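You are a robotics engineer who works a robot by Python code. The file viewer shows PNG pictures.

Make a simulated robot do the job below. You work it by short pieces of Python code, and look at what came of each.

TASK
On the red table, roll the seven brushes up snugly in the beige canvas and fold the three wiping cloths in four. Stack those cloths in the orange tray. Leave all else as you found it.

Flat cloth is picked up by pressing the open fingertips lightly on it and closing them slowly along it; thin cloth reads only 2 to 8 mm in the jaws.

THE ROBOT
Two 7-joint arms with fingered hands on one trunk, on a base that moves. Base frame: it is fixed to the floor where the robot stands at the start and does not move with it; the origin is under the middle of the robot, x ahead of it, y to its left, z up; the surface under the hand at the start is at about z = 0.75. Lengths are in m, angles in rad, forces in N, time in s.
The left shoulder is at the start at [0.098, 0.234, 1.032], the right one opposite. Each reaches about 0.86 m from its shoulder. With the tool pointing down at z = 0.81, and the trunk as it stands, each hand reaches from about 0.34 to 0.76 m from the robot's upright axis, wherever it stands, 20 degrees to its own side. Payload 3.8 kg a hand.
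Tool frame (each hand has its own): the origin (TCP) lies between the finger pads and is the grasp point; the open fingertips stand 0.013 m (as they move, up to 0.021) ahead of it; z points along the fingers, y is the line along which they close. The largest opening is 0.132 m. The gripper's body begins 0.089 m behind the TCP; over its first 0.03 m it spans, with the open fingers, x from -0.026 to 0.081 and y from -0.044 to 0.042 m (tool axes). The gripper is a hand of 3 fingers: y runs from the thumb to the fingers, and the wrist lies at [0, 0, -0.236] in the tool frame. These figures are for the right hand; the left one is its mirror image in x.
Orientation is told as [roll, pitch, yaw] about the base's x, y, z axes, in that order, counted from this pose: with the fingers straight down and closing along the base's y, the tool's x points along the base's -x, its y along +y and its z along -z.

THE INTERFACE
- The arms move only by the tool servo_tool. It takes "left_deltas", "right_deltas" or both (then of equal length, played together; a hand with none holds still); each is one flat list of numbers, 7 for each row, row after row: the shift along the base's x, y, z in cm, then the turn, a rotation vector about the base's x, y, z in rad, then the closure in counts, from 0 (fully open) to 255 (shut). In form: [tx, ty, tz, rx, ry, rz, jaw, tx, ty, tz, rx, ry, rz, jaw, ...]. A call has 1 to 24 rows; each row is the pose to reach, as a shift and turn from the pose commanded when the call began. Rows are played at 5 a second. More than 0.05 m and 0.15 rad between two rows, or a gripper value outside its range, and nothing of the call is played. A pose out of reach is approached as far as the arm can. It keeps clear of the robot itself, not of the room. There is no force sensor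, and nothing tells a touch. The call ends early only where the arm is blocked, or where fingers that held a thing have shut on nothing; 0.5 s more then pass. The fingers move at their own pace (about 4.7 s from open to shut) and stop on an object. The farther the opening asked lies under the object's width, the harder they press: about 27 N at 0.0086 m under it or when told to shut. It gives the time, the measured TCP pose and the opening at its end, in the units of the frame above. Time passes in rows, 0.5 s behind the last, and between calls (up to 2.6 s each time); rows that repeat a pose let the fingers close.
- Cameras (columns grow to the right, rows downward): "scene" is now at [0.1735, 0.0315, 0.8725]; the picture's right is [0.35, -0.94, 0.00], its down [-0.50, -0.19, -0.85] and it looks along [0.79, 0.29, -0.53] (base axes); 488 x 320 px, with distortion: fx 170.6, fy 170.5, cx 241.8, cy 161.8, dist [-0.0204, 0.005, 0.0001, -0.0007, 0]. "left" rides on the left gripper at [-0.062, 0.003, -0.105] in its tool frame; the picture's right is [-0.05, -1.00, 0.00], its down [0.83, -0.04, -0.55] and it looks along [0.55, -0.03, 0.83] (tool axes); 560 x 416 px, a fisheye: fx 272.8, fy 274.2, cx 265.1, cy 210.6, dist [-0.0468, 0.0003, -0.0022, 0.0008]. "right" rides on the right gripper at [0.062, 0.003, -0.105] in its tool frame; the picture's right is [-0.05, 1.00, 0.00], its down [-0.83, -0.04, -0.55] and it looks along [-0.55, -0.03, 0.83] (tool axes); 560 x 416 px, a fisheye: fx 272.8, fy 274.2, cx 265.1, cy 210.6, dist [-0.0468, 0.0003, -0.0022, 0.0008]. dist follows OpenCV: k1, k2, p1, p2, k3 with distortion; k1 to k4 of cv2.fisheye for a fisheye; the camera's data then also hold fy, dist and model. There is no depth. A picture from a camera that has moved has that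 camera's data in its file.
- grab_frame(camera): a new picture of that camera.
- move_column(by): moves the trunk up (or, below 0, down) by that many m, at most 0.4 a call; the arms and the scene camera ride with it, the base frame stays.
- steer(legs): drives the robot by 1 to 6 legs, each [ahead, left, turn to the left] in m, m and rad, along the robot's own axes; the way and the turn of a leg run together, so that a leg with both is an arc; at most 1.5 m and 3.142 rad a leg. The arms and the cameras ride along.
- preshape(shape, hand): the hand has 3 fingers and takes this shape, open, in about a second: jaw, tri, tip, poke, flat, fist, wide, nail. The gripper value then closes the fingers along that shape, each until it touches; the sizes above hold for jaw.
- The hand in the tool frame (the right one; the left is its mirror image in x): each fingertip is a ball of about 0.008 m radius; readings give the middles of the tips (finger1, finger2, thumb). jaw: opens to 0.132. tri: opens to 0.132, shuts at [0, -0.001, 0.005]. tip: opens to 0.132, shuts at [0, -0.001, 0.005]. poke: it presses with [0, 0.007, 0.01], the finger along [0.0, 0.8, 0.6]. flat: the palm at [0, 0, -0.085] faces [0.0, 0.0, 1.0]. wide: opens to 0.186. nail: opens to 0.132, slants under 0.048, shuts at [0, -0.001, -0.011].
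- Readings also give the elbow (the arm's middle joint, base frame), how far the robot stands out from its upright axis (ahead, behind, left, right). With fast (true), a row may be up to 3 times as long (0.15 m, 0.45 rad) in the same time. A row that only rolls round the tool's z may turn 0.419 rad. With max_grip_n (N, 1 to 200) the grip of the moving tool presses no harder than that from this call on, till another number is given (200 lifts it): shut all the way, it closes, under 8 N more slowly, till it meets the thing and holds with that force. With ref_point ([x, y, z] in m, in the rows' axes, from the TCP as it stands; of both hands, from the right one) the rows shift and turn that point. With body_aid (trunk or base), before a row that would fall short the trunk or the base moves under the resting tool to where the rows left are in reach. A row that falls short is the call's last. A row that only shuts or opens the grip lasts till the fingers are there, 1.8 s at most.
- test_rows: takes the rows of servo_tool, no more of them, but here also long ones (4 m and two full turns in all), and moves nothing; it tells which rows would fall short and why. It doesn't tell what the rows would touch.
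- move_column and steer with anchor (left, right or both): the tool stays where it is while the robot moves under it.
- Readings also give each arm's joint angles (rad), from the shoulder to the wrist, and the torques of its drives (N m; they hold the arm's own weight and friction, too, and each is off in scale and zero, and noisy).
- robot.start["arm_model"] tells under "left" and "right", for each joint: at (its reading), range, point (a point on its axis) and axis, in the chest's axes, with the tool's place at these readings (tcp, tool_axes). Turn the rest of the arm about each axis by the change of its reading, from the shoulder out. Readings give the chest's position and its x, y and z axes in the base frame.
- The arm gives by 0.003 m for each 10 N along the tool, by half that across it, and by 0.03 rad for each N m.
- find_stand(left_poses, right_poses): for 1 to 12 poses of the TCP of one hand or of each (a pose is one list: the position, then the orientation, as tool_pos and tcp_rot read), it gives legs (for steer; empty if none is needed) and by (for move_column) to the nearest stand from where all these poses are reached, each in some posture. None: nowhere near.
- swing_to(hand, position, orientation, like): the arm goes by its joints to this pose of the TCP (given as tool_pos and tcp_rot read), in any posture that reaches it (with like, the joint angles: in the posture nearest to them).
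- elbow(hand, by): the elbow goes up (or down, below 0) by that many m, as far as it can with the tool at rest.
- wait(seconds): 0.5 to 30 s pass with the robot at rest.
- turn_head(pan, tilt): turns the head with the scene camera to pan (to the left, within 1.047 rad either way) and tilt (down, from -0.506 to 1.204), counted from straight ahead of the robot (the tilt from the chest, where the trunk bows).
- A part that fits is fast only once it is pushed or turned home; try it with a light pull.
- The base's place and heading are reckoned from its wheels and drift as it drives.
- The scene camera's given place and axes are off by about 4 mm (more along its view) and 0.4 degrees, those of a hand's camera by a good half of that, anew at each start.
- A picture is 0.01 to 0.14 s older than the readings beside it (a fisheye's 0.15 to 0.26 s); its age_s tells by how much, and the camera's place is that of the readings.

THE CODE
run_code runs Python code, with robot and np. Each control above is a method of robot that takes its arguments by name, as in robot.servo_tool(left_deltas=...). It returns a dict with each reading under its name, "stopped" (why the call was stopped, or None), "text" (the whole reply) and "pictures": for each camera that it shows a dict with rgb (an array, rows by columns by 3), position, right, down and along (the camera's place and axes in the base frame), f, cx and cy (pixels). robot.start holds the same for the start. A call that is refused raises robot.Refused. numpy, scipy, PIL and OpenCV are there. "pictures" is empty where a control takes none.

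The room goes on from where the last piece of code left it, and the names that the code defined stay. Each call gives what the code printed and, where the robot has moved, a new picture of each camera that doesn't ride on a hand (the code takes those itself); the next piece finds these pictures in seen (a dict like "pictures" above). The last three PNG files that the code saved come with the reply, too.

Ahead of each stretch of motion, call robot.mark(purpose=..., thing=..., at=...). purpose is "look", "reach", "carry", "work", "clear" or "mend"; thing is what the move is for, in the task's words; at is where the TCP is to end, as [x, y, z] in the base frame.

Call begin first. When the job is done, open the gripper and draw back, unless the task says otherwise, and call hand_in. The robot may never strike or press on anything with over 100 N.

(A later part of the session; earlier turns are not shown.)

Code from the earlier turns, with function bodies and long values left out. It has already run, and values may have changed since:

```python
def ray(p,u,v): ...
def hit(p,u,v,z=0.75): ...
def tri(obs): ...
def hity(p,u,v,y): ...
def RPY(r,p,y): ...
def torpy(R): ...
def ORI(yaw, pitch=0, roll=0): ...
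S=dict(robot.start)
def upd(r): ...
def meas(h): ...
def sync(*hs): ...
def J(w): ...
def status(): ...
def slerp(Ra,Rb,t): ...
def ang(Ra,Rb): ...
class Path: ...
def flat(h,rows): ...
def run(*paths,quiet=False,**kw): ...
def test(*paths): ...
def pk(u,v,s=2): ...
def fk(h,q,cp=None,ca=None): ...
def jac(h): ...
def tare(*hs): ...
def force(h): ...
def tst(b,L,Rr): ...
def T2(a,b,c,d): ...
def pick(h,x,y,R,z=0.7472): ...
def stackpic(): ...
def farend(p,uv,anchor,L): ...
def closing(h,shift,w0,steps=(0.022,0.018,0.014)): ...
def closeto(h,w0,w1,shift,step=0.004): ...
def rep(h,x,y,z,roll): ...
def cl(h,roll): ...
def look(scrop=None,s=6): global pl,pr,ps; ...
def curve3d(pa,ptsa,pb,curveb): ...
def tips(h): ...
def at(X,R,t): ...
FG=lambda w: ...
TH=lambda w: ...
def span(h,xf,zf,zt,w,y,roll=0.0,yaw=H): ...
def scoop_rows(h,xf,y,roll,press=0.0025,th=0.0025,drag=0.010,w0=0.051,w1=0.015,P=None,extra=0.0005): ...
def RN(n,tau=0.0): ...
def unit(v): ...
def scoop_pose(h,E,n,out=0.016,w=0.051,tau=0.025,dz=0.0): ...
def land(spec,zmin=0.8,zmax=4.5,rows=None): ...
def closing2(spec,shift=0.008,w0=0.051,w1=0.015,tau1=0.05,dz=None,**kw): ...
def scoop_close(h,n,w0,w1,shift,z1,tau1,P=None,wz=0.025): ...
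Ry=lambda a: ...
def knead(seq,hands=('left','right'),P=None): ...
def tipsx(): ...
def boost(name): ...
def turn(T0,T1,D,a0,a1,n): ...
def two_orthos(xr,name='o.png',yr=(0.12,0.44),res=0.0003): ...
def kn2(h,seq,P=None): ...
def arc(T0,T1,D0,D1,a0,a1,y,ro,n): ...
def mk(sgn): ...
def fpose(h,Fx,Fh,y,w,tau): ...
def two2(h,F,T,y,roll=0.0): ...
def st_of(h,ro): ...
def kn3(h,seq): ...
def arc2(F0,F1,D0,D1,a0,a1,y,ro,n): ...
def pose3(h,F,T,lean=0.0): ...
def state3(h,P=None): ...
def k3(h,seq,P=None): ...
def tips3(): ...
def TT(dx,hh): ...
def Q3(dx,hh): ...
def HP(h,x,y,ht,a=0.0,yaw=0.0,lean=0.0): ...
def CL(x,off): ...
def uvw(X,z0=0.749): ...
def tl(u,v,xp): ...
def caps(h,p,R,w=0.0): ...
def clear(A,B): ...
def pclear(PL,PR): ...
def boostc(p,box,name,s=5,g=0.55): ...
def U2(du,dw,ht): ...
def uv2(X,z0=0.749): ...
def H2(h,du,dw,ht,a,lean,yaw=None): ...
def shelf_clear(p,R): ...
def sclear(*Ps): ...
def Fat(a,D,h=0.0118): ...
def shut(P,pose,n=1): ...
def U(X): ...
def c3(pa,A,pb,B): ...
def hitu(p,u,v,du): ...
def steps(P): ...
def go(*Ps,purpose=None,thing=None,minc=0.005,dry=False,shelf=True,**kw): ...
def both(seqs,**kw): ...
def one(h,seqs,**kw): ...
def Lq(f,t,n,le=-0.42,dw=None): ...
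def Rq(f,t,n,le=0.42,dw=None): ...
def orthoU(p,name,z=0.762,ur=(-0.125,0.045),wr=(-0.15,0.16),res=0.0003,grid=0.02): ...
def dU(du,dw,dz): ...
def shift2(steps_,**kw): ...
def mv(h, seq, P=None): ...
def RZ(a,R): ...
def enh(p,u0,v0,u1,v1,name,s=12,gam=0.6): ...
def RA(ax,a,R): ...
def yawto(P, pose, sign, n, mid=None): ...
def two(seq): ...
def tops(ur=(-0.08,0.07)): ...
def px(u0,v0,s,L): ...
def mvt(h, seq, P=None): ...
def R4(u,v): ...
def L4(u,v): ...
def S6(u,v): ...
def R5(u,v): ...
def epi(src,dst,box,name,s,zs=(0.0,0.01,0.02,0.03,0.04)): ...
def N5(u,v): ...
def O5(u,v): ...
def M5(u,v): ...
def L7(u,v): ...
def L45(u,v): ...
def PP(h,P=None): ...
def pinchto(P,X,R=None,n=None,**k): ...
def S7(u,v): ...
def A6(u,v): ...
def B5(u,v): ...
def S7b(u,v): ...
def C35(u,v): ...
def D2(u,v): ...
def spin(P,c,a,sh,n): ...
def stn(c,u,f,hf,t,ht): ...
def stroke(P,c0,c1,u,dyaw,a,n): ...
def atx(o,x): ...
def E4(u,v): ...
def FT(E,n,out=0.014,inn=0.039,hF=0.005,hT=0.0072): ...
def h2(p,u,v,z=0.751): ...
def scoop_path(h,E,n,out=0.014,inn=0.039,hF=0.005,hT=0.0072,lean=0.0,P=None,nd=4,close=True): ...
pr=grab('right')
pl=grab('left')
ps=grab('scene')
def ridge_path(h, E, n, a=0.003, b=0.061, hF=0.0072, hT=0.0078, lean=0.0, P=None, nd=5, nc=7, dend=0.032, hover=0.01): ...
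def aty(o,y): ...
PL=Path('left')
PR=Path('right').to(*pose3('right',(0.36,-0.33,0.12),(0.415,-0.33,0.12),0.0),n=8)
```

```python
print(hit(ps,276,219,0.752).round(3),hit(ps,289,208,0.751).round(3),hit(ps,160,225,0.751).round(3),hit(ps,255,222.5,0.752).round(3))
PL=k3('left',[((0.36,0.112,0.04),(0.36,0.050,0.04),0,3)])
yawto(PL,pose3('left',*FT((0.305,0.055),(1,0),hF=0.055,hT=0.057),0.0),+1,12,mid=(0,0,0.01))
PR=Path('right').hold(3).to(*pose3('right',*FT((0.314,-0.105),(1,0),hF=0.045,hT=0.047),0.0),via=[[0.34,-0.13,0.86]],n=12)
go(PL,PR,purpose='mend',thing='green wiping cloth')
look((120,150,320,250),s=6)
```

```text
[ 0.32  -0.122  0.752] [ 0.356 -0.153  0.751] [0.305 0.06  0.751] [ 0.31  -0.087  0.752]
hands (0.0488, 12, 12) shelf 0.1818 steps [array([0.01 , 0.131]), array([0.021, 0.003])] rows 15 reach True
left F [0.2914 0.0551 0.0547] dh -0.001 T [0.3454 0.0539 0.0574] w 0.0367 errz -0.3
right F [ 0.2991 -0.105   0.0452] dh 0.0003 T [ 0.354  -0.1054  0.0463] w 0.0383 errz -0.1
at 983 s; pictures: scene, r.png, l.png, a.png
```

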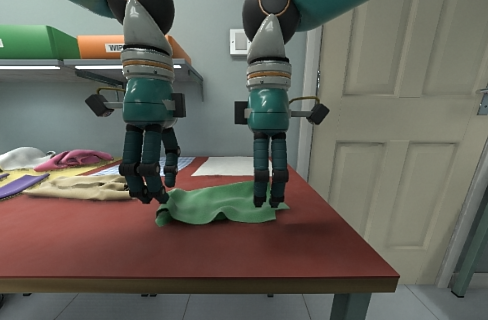

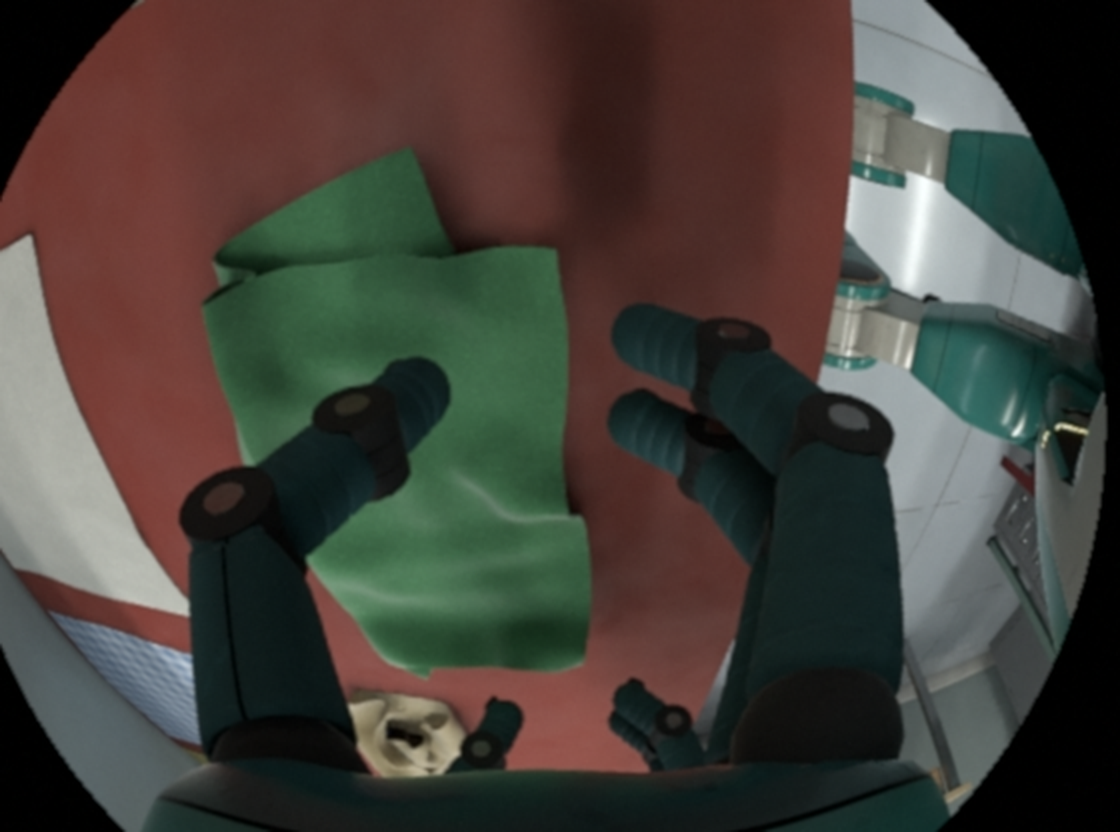

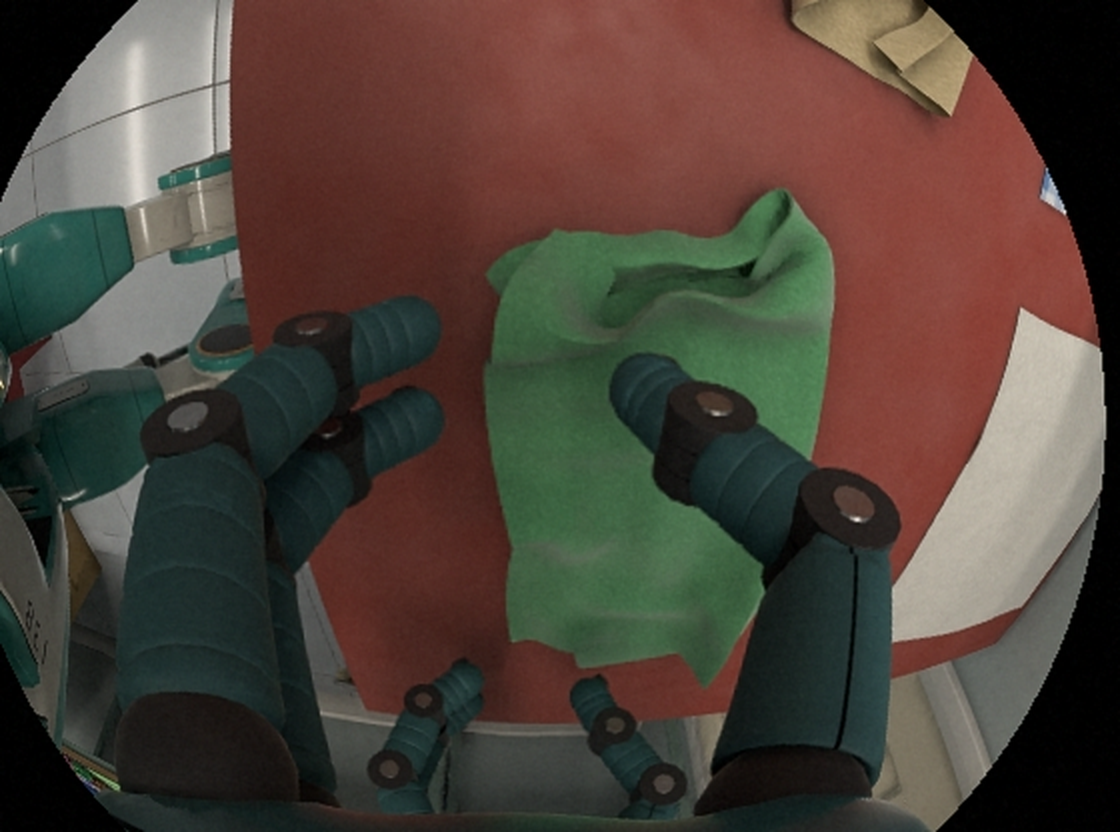

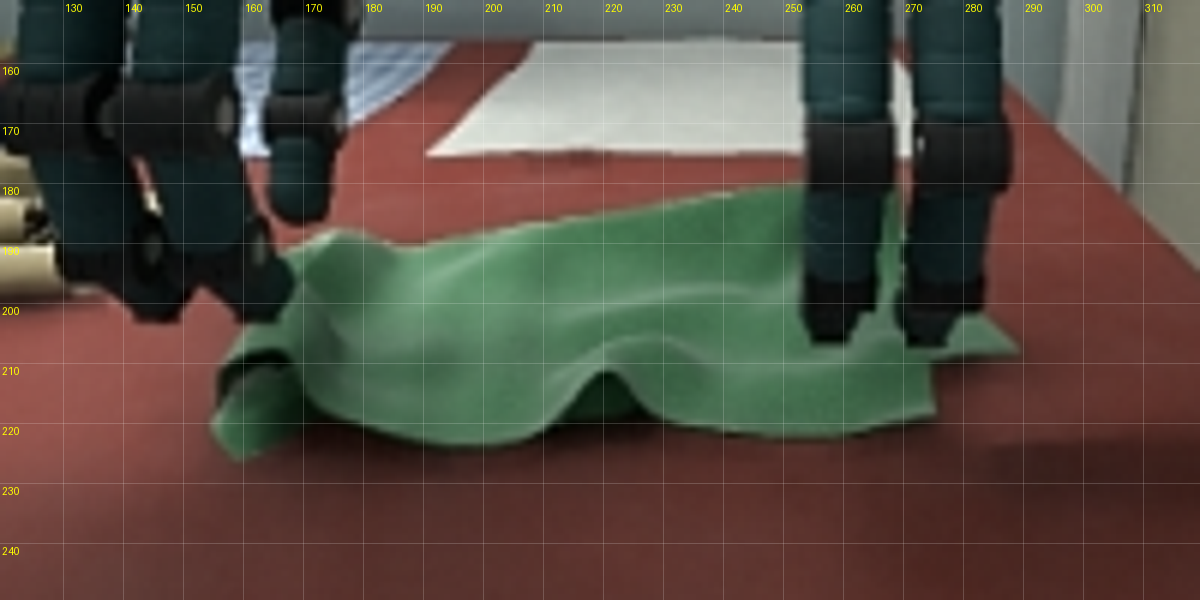

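```python
enh(pl,230,85,340,200,'e1.png',s=9,gam=0.8); enh(ps,148,185,200,232,'e2.png',s=18,gam=0.5)
print('R corner',h2(pr,556,249,0.755),h2(pr,568,330,0.753),h2(pr,566,420,0.753),tri([(pr,556/2,249/2),(ps,275.3,218.3)]))
print('bottomL tip',tri([(pl,486/2,275/2),(ps,159.5,226)]))
print('arch top',tri([(pl,500/2,300/2),(ps,163,208)]))
print('arch foot',tri([(pl,485/2,380/2),(ps,180,220.5)]))
print('corner?',tri([(pl,555/2,230/2),(ps,156,212)]))
```

```text
R corner [ 0.3183 -0.1255  0.755 ] [ 0.3154 -0.0988  0.753 ] [ 0.3166 -0.0657  0.753 ] (array([ 0.31887568, -0.12282426,  0.7523417 ]), [0.001955096112820564, 0.0019550961128205497])
bottomL tip (array([0.30362499, 0.06118334, 0.74884415]), [0.001220864971644942, 0.0012208649716449502])
arch top (array([0.31093552, 0.05936718, 0.77357995]), [0.004567513365192168, 0.004567513365192185])
arch foot (array([0.30425582, 0.02854653, 0.75816469]), [0.0010470941862154145, 0.0010470941862153523])
corner? (array([0.32486485, 0.07767881, 0.75922481]), [0.003257256373632475, 0.0032572563736324306])
at 983 s; pictures: e1.png, e2.png
```

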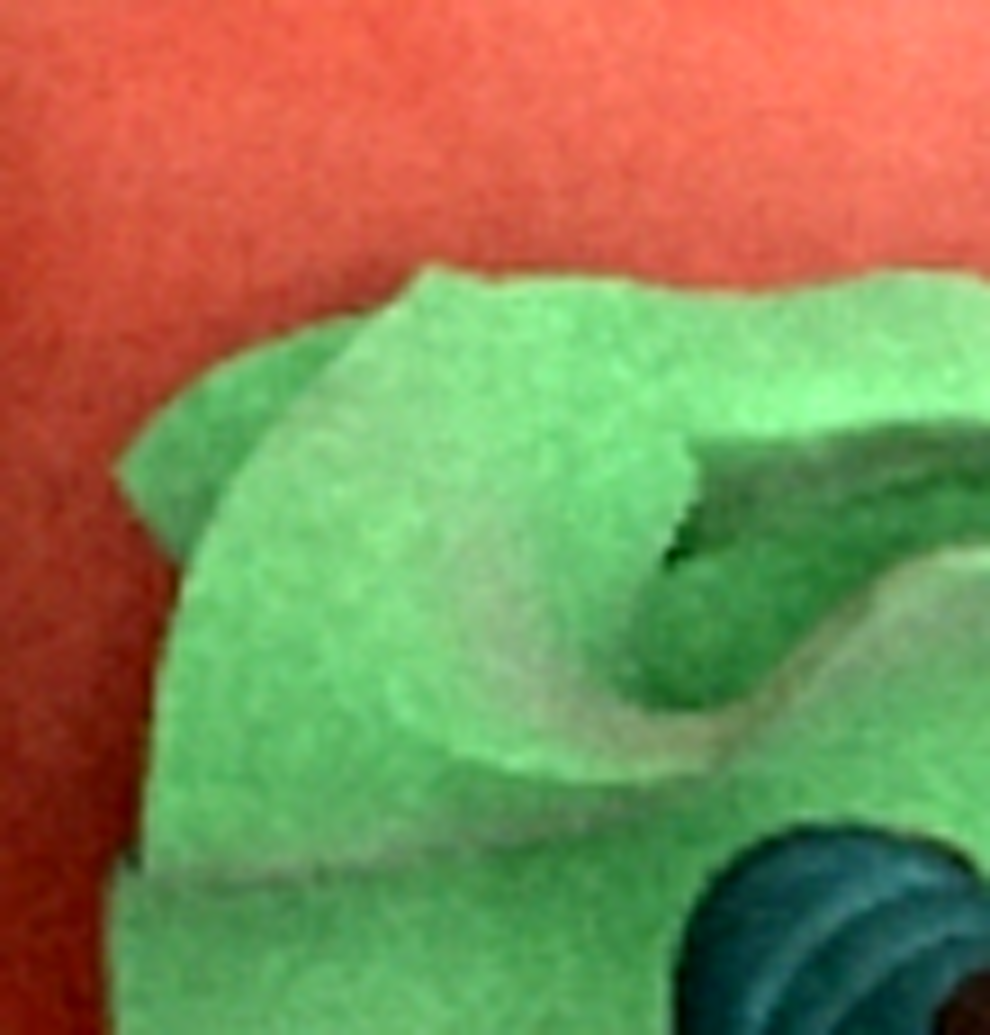

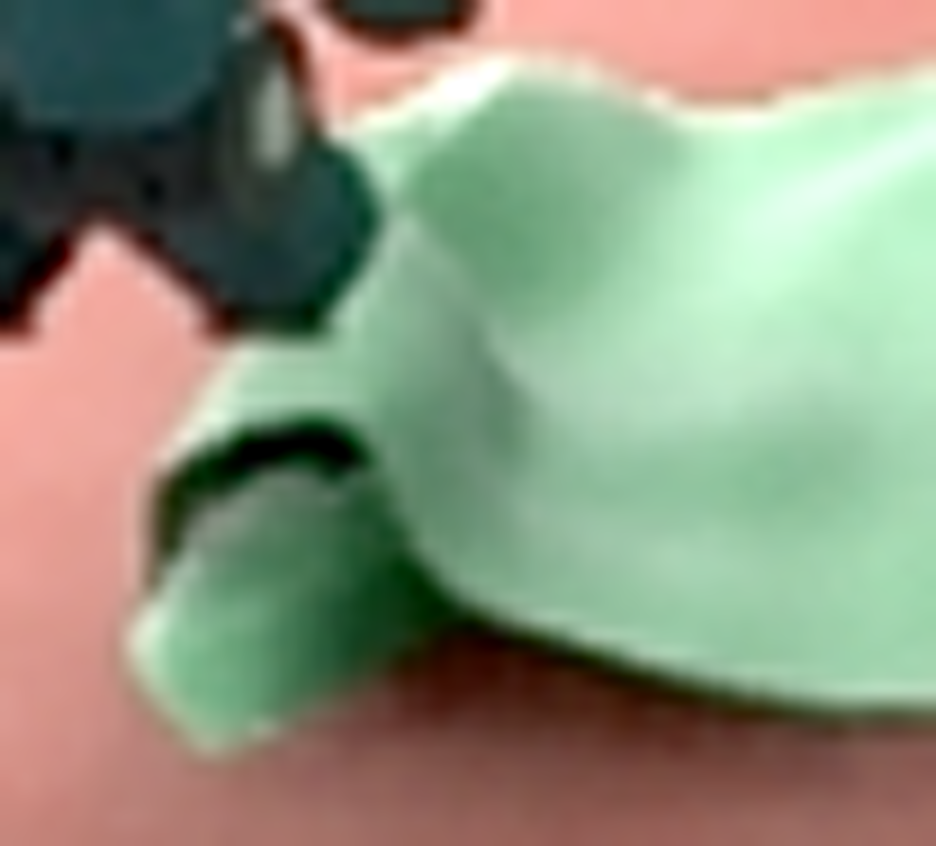

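```python
PR=scoop_path('right',(0.316,-0.103),(1,0.05),inn=0.036,hT=0.0078)
PR.hold(3,255)
go(PR,purpose='mend',thing='green wiping cloth',max_grip_n=20)
if S['right_width']>0.001:
    PR=Path('right'); pinchto(PR,(0.333,-0.105,0.025),n=2); pinchto(PR,(0.315,-0.135,0.055),n=3); pinchto(PR,(0.305,-0.160,0.06),RN((1,0)),n=3)
    go(PR,purpose='mend',thing='green wiping cloth')
look((120,150,340,260),s=5)
```

```text
hands (0.0492, 12, 12) shelf 0.2773 steps [array([0.008, 0.014])] rows 15 reach True
left F [0.2911 0.0553 0.0548] dh -0.001 T [0.345  0.0539 0.0575] w 0.0367 errz -0.2
right F [ 0.331  -0.1021  0.0092] dh 0.001 T [ 0.337  -0.1017  0.0119] w 0.0027 errz 1.2
hands (0.0537, 12, 12) shelf 0.2781 steps [array([0.015, 0.021])] rows 8 reach True
STOPPED stopped in row 6 (right hand): the held thing left the tool; the commanded pose is now the measured one
time: 988.2
left_tool_pos: [0.3167, 0.0549, 0.8081]
left_tcp_rot: [-0.007, -0.002, 1.567]
left_width: 0.0367
left_shape: jaw
left_fingertips: [[-0.0116, 0.0261, 0.006], [0.0114, 0.0252, 0.005], [0.0011, -0.0283, 0.0032]]
left_joint angles: [2.431, 1.115, -1.892, 2.152, -1.37, 1.133, 1.422]
left_joint torques: [13.15, 1.66, 5.96, -1.21, -0.05, 0.13, -0.04]
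left_elbow: [0.2469, 0.3189, 1.165]
right_tool_pos: [0.3127, -0.1384, 0.8111]
right_tcp_rot: [-0.04, -0.004, 1.613]
right_width: 0.0
right_shape: jaw
right_fingertips: [[0.0117, 0.0008, 0.003], [-0.012, -0.0004, 0.0027], [-0.0002, 0.0006, -0.0004]]
right_joint angles: [2.438, 0.974, -1.841, 2.122, -1.386, 1.126, 1.511]
right_joint torques: [12.05, 1.13, 5.16, -2.37, -0.21, -0.13, -0.26]
right_elbow: [0.2651, -0.4101, 1.1681]
right joints allow a turn about the tool's z of: [1.745, -4.538]
trunk travel left (down, up): [-0.335, 0.147]
robot x, y, heading: [-0.1107, -0.0672, -0.004]
stands out: [0.49, 0.28, 0.46, 0.41]
chest position: [-0.0595, -0.0663, 1.0341]
chest axes: [[0.8639, -0.0013, -0.5037], [0.0016, 1.0, 0.0003], [0.5037, -0.0011, 0.8639]]
head pan, tilt: [0.0, 0.25]
stopped in row 6 (right hand): the held thing left the tool; the commanded pose is now the measured one
Traceback (most recent call last):
  File "code503", line 6, in <module>
    go(PR,purpose='mend',thing='green wiping cloth')
    ~~^^^^^^^^^^^^^^^^^^^^^^^^^^^^^^^^^^^^^^^^^^^^^^
  File "code295", line 19, in go
    run(*Ps,quiet=True,**kw); tips3(); return True
    ~~~^^^^^^^^^^^^^^^^^^^^^
  File "code6", line 58, in run
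    raise RuntimeError('stopped')
RuntimeError: stopped
at 988 s; pictures: scene
```

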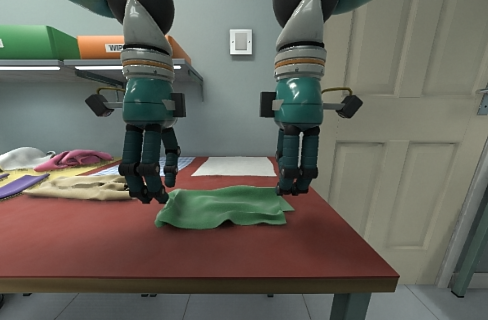

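```python
sync(); tips3(); look((130,160,320,250),s=6)
```

```text
left F [0.2911 0.0551 0.0549] dh -0.001 T [0.345  0.0537 0.0576] w 0.0367 errz 0.0
right F [ 0.3126 -0.1383  0.0578] dh -0.0005 T [ 0.3121 -0.1382  0.061 ] w 0.0 errz 0.0
at 988 s; pictures: r.png, l.png, a.png
```

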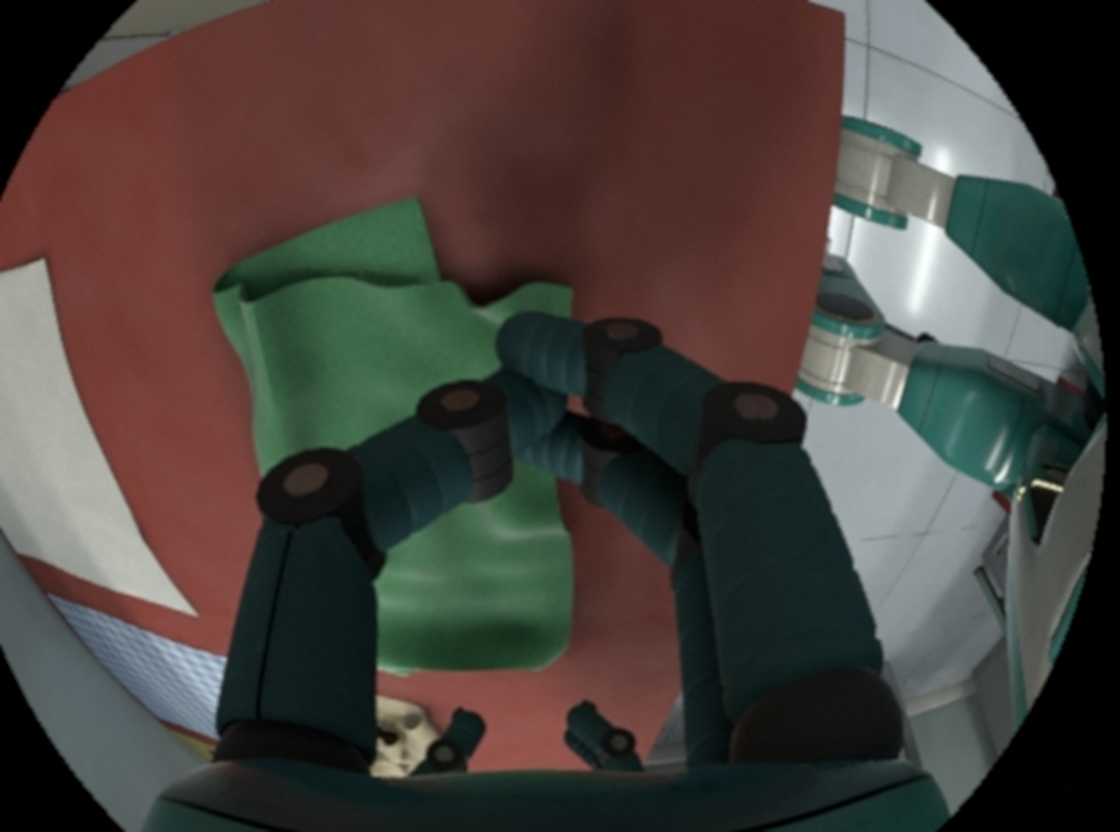

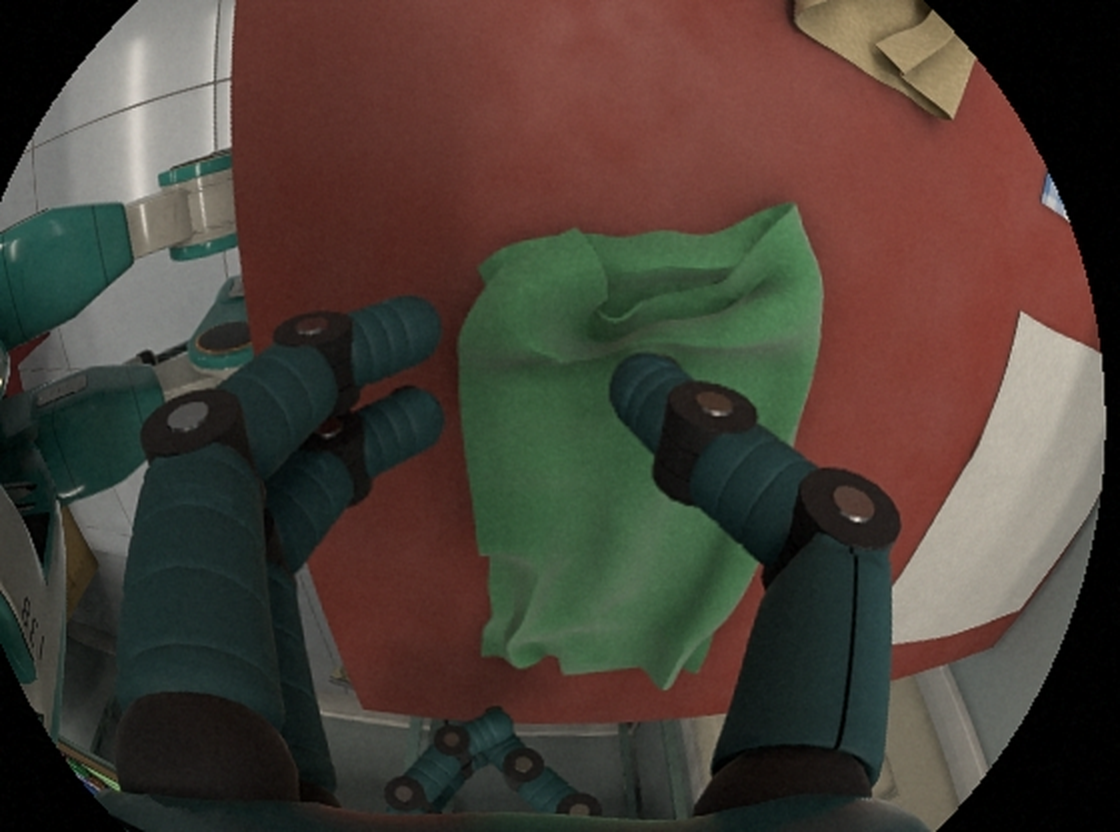

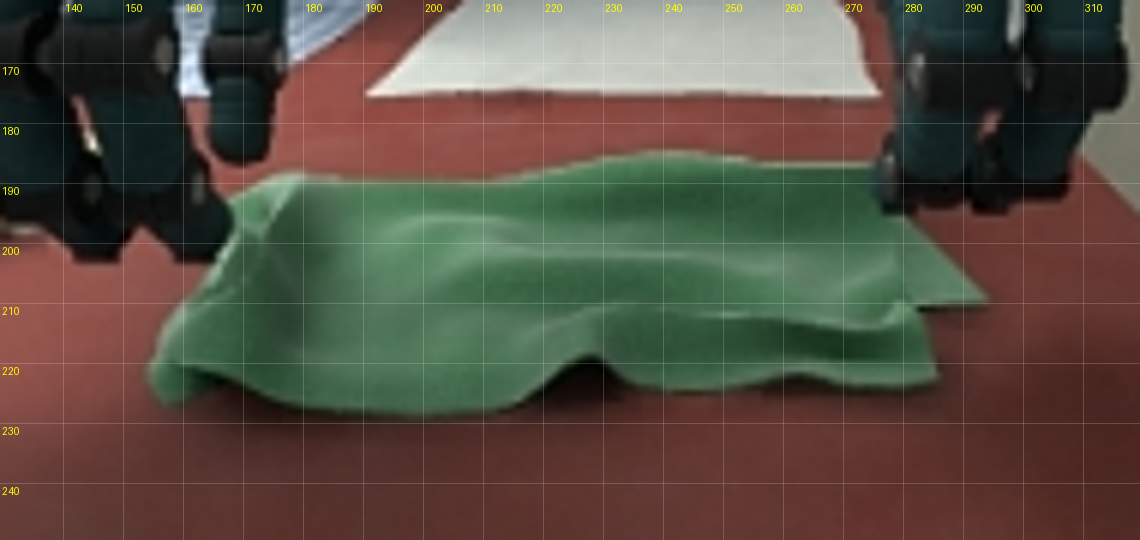

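```python
print(h2(pr,574,288,0.754),hit(ps,286,222.5,0.752).round(4),hit(ps,270,223.5,0.752).round(4),h2(pr,560,510,0.753),h2(pr,440,280,0.752))
PR=ridge_path('right',(0.3085,-0.113),(1,0.0),a=0.001,b=0.048,hF=0.0058,hT=0.0076,nd=7,nc=5)
go(PR,purpose='mend',thing='green wiping cloth',max_grip_n=20)
look((130,160,320,250),s=6)
```

```text
[ 0.3017 -0.1432  0.754 ] [ 0.3092 -0.136   0.752 ] [ 0.3068 -0.1105  0.752 ] [ 0.3043 -0.0488  0.753 ] [ 0.3445 -0.1455  0.752 ]
hands (0.0642, 12, 12) shelf 0.2739 steps [array([0.007, 0.017])] rows 15 reach True
left F [0.2911 0.0553 0.0549] dh -0.001 T [0.345  0.0539 0.0576] w 0.0367 errz 0.0
right F [ 0.3302 -0.1128  0.0094] dh -0.0009 T [ 0.3507 -0.1131  0.0102] w 0.0119 errz 0.7
at 992 s; pictures: scene, r.png, l.png, a.png
```

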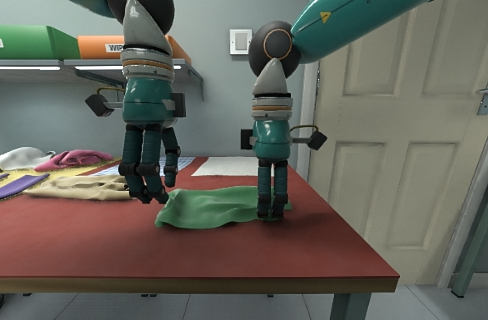

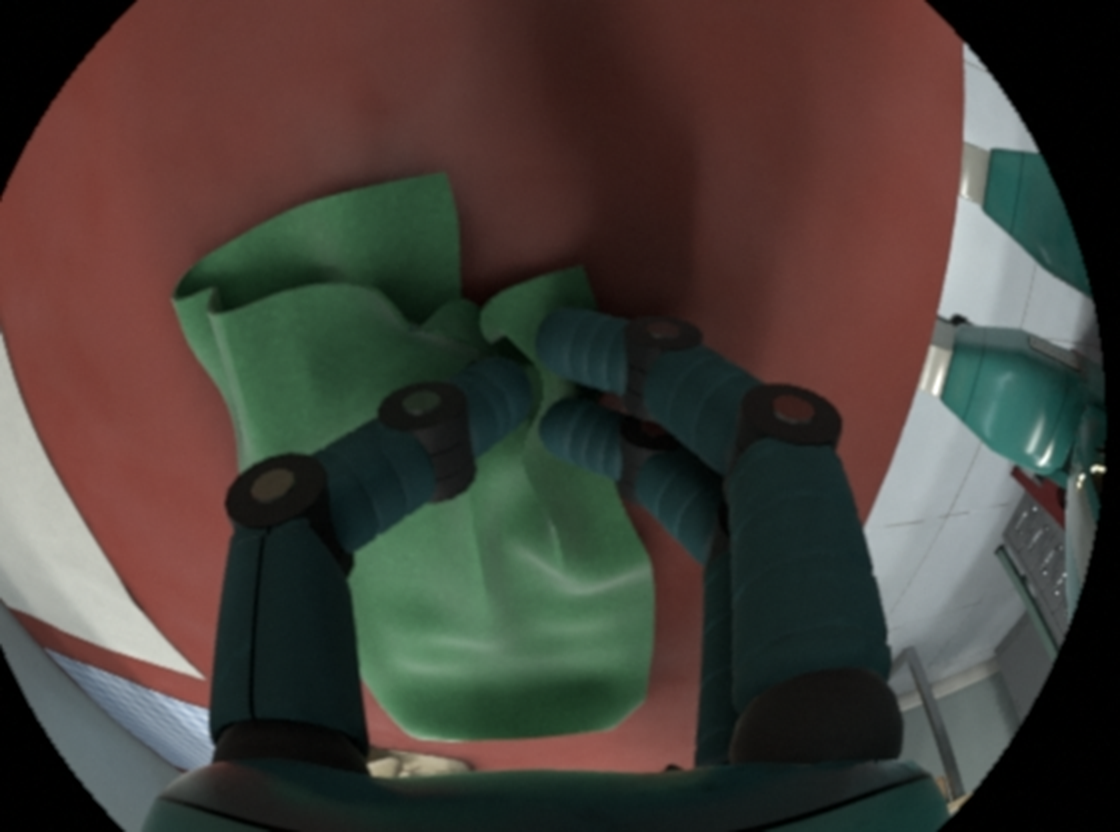

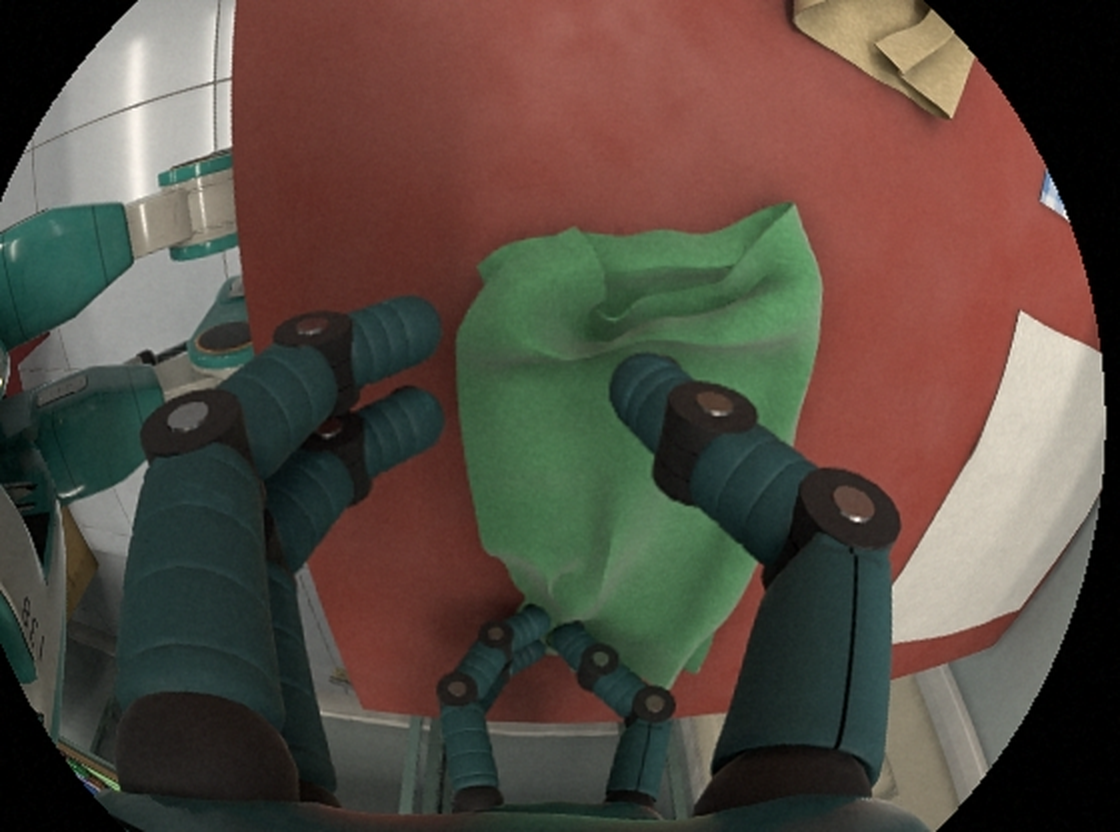

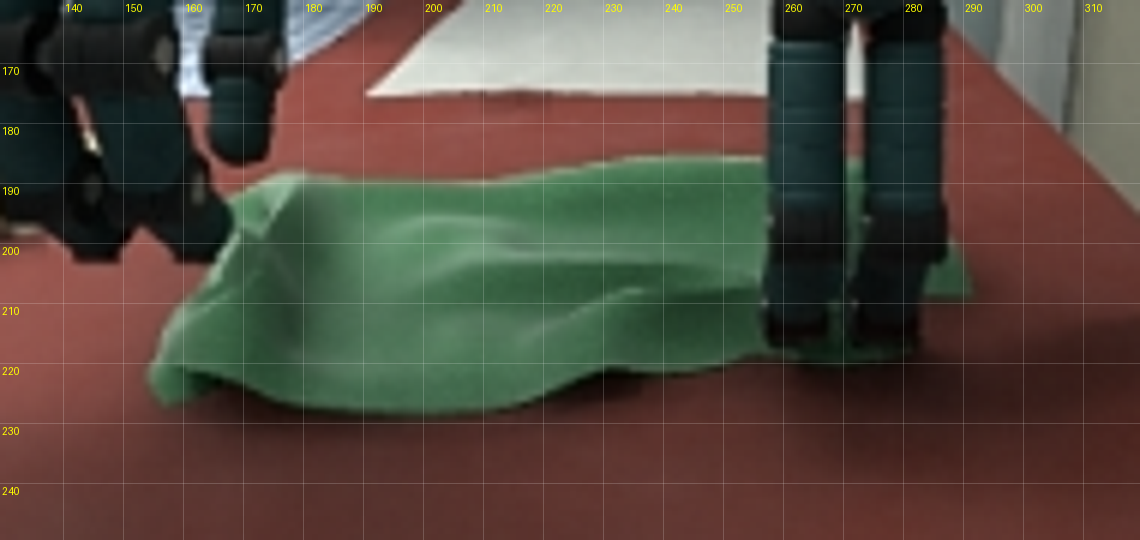

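```python
PR=Path('right').hold(3,255); pinchto(PR,(0.339,-0.114,0.025),n=2); pinchto(PR,(0.322,-0.125,0.07),n=3); pinchto(PR,(0.312,-0.150,0.11),RN((1,0)),n=4)
go(PR,purpose='mend',thing='green wiping cloth',max_grip_n=20)
look((130,120,340,260),s=5)
```

```text
hands (0.0626, 12, 12) shelf 0.2734 steps [array([0.016, 0.002])] rows 12 reach True
left F [0.2913 0.0553 0.0547] dh -0.001 T [0.3452 0.0539 0.0574] w 0.0367 errz -0.2
right F [ 0.3062 -0.1495  0.1116] dh 0.0003 T [ 0.3158 -0.1503  0.1133] w 0.005 errz 0.2
at 995 s; pictures: scene, r.png, l.png, a.png
```

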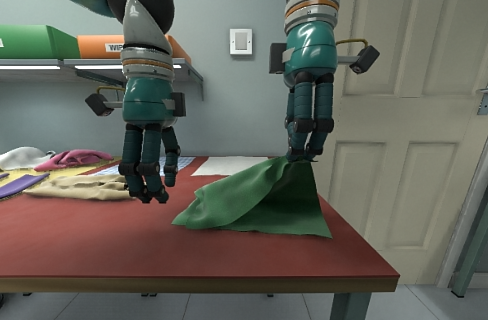

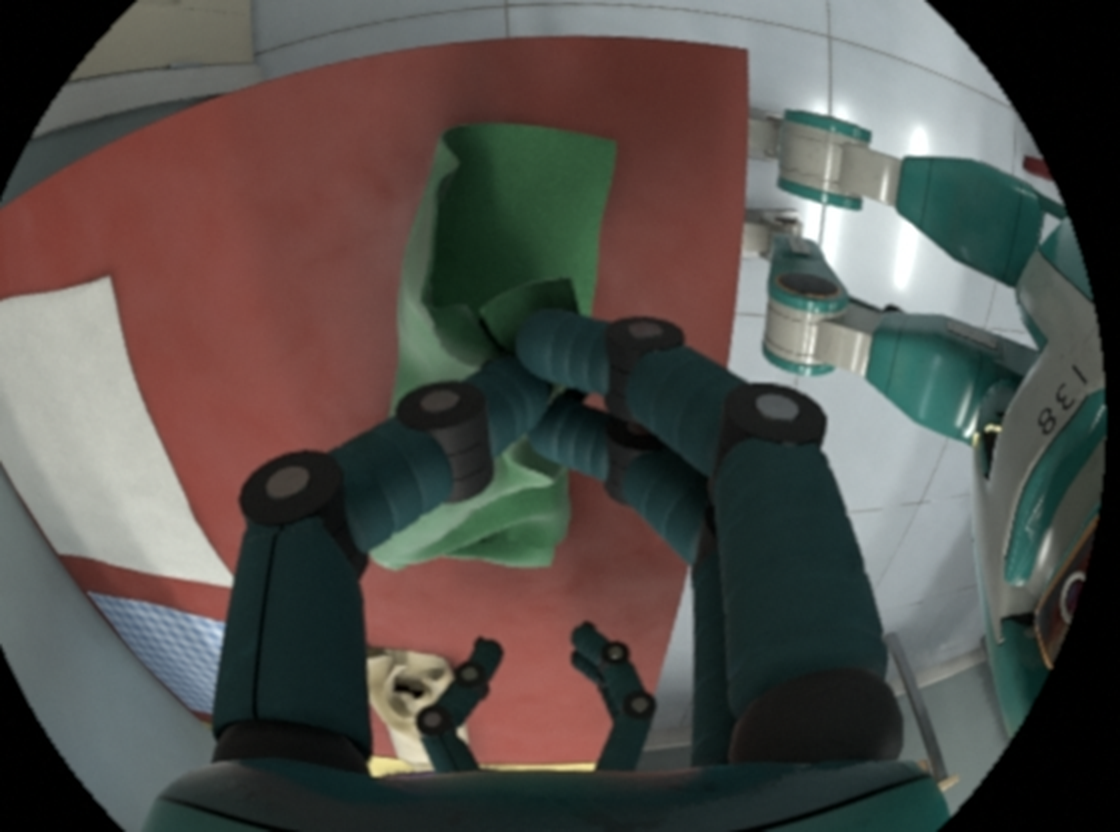

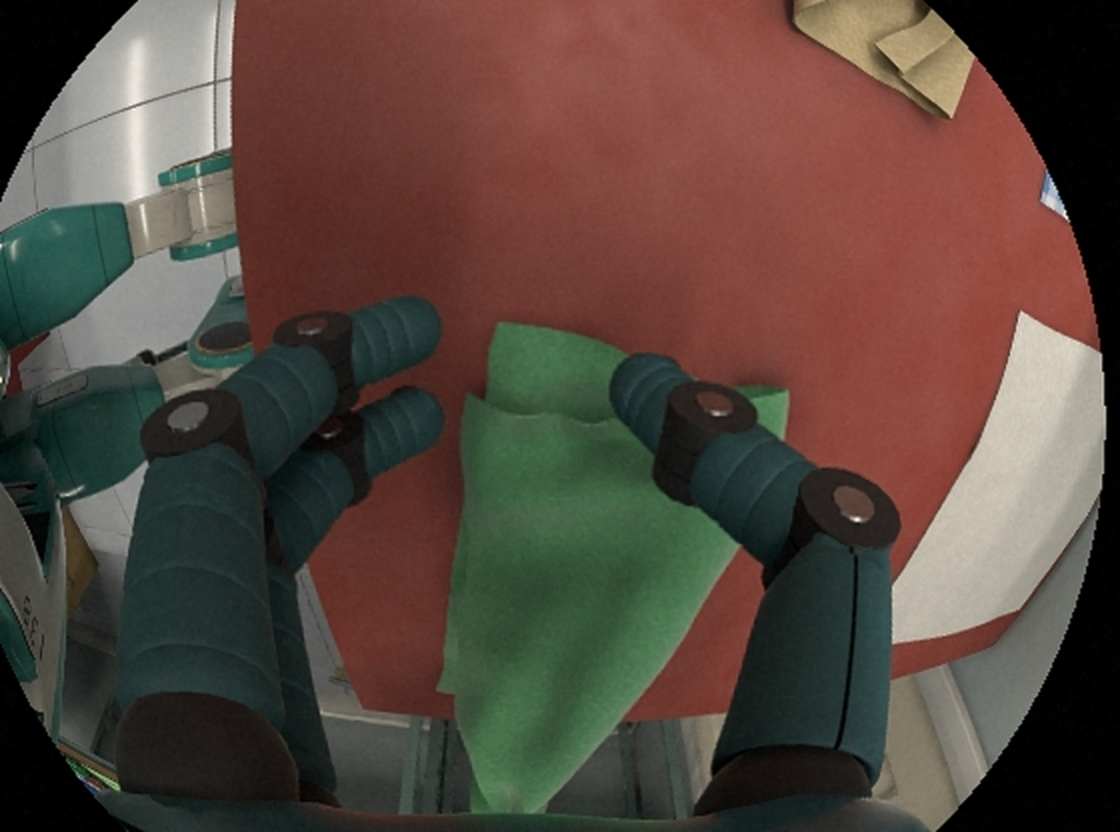

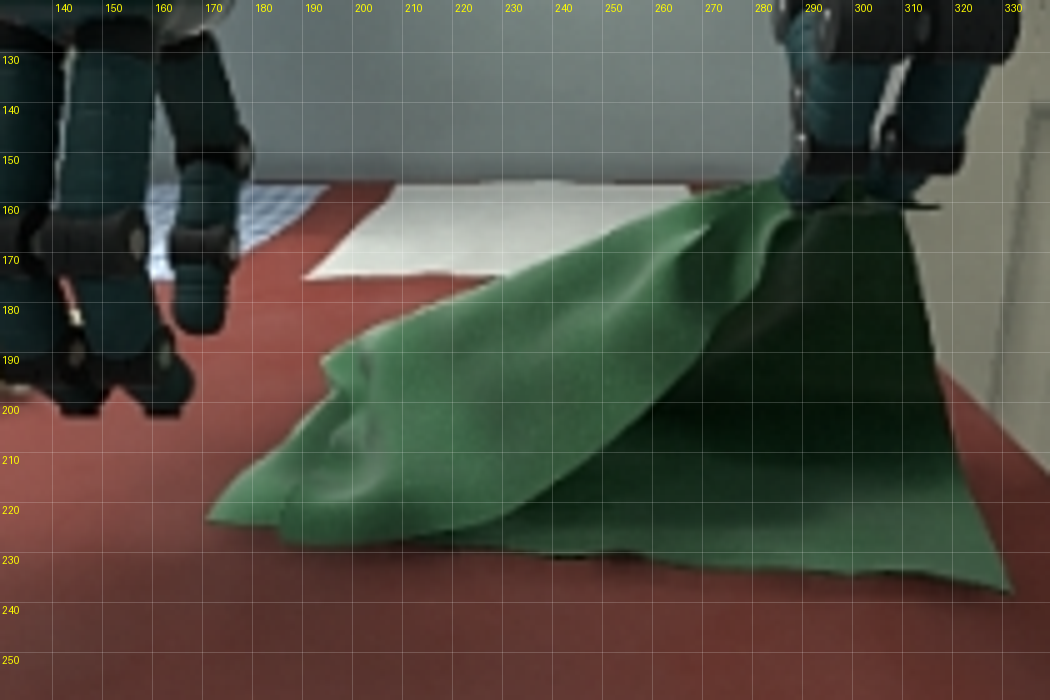

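```python
print('top corner',h2(pl,467,395,0.751),tri([(pl,467/2,395/2),(ps,185.5,227.5)]))
print('edge',h2(pl,462,450,0.750),h2(pl,460,520,0.751),h2(pl,466,580,0.758))
print('side',h2(pl,530,413,0.753),h2(pl,600,424,0.755))
print('bottom corner',h2(pl,497,322,0.749),h2(pl,486,398,0.749),h2(pl,449,600,0.749),h2(pl,439,691,0.749))
enh(pl,205,150,330,330,'e1.png',s=6,gam=0.8)
```

```text
top corner [0.2966 0.0193 0.751 ] (array([0.29694249, 0.01824946, 0.75055322]), [0.000755324009955433, 0.0007553240099554374])
edge [ 0.2942 -0.0053  0.75  ] [ 0.2924 -0.0408  0.751 ] [ 0.2944 -0.0713  0.758 ]
side [0.3187 0.0141 0.753 ] [0.3434 0.0119 0.755 ]
bottom corner [0.3065 0.0462 0.749 ] [0.3031 0.0171 0.749 ] [ 0.2842 -0.0988  0.749 ] [ 0.2709 -0.1999  0.749 ]
at 995 s; pictures: e1.png
```

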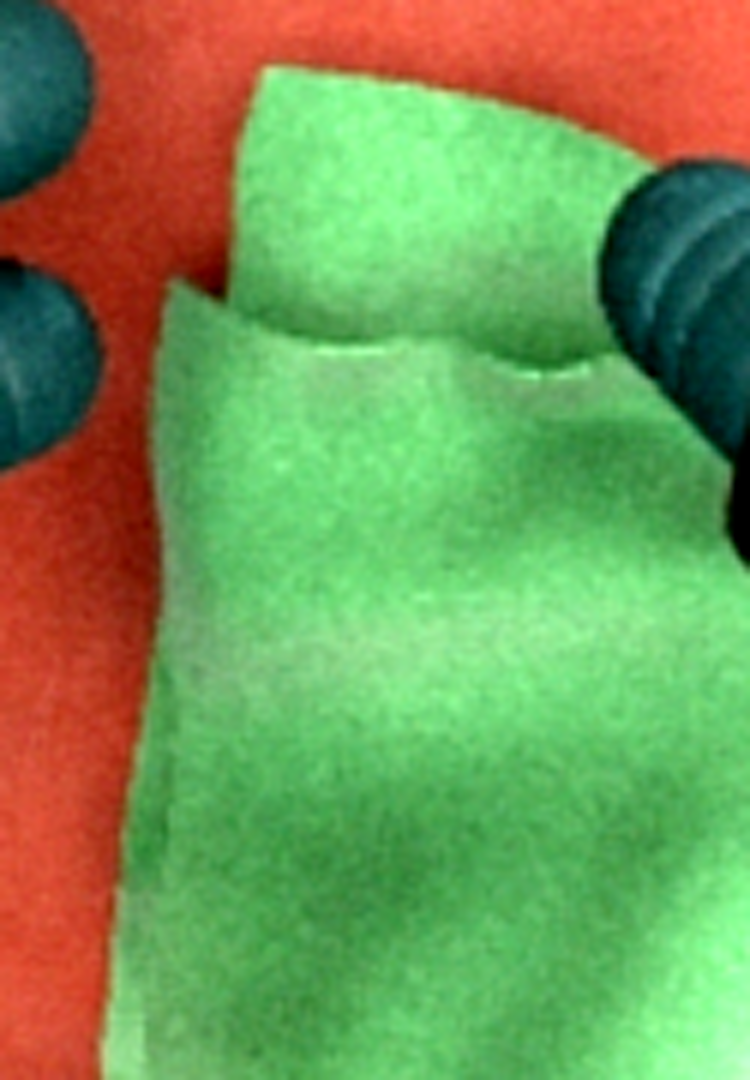

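```python
PL=ridge_path('left',(0.294,-0.008),(1,-0.1),a=0.008,b=0.055,hF=0.0074,hT=0.0078,nd=5,nc=5,hover=0.016)
go(PL,purpose='mend',thing='green wiping cloth',max_grip_n=20)
look((130,120,340,260),s=5)
```

```text
hands (0.0481, 10, 12) shelf 0.2226 steps [array([0.015, 0.022])] rows 13 reach True
left F [ 0.3198 -0.0113  0.0097] dh 0.0004 T [ 0.3462 -0.0134  0.0095] w 0.0133 errz 0.8
right F [ 0.3062 -0.1493  0.1115] dh 0.0003 T [ 0.3157 -0.1501  0.1132] w 0.005 errz 0.1
at 998 s; pictures: scene, r.png, l.png, a.png
```

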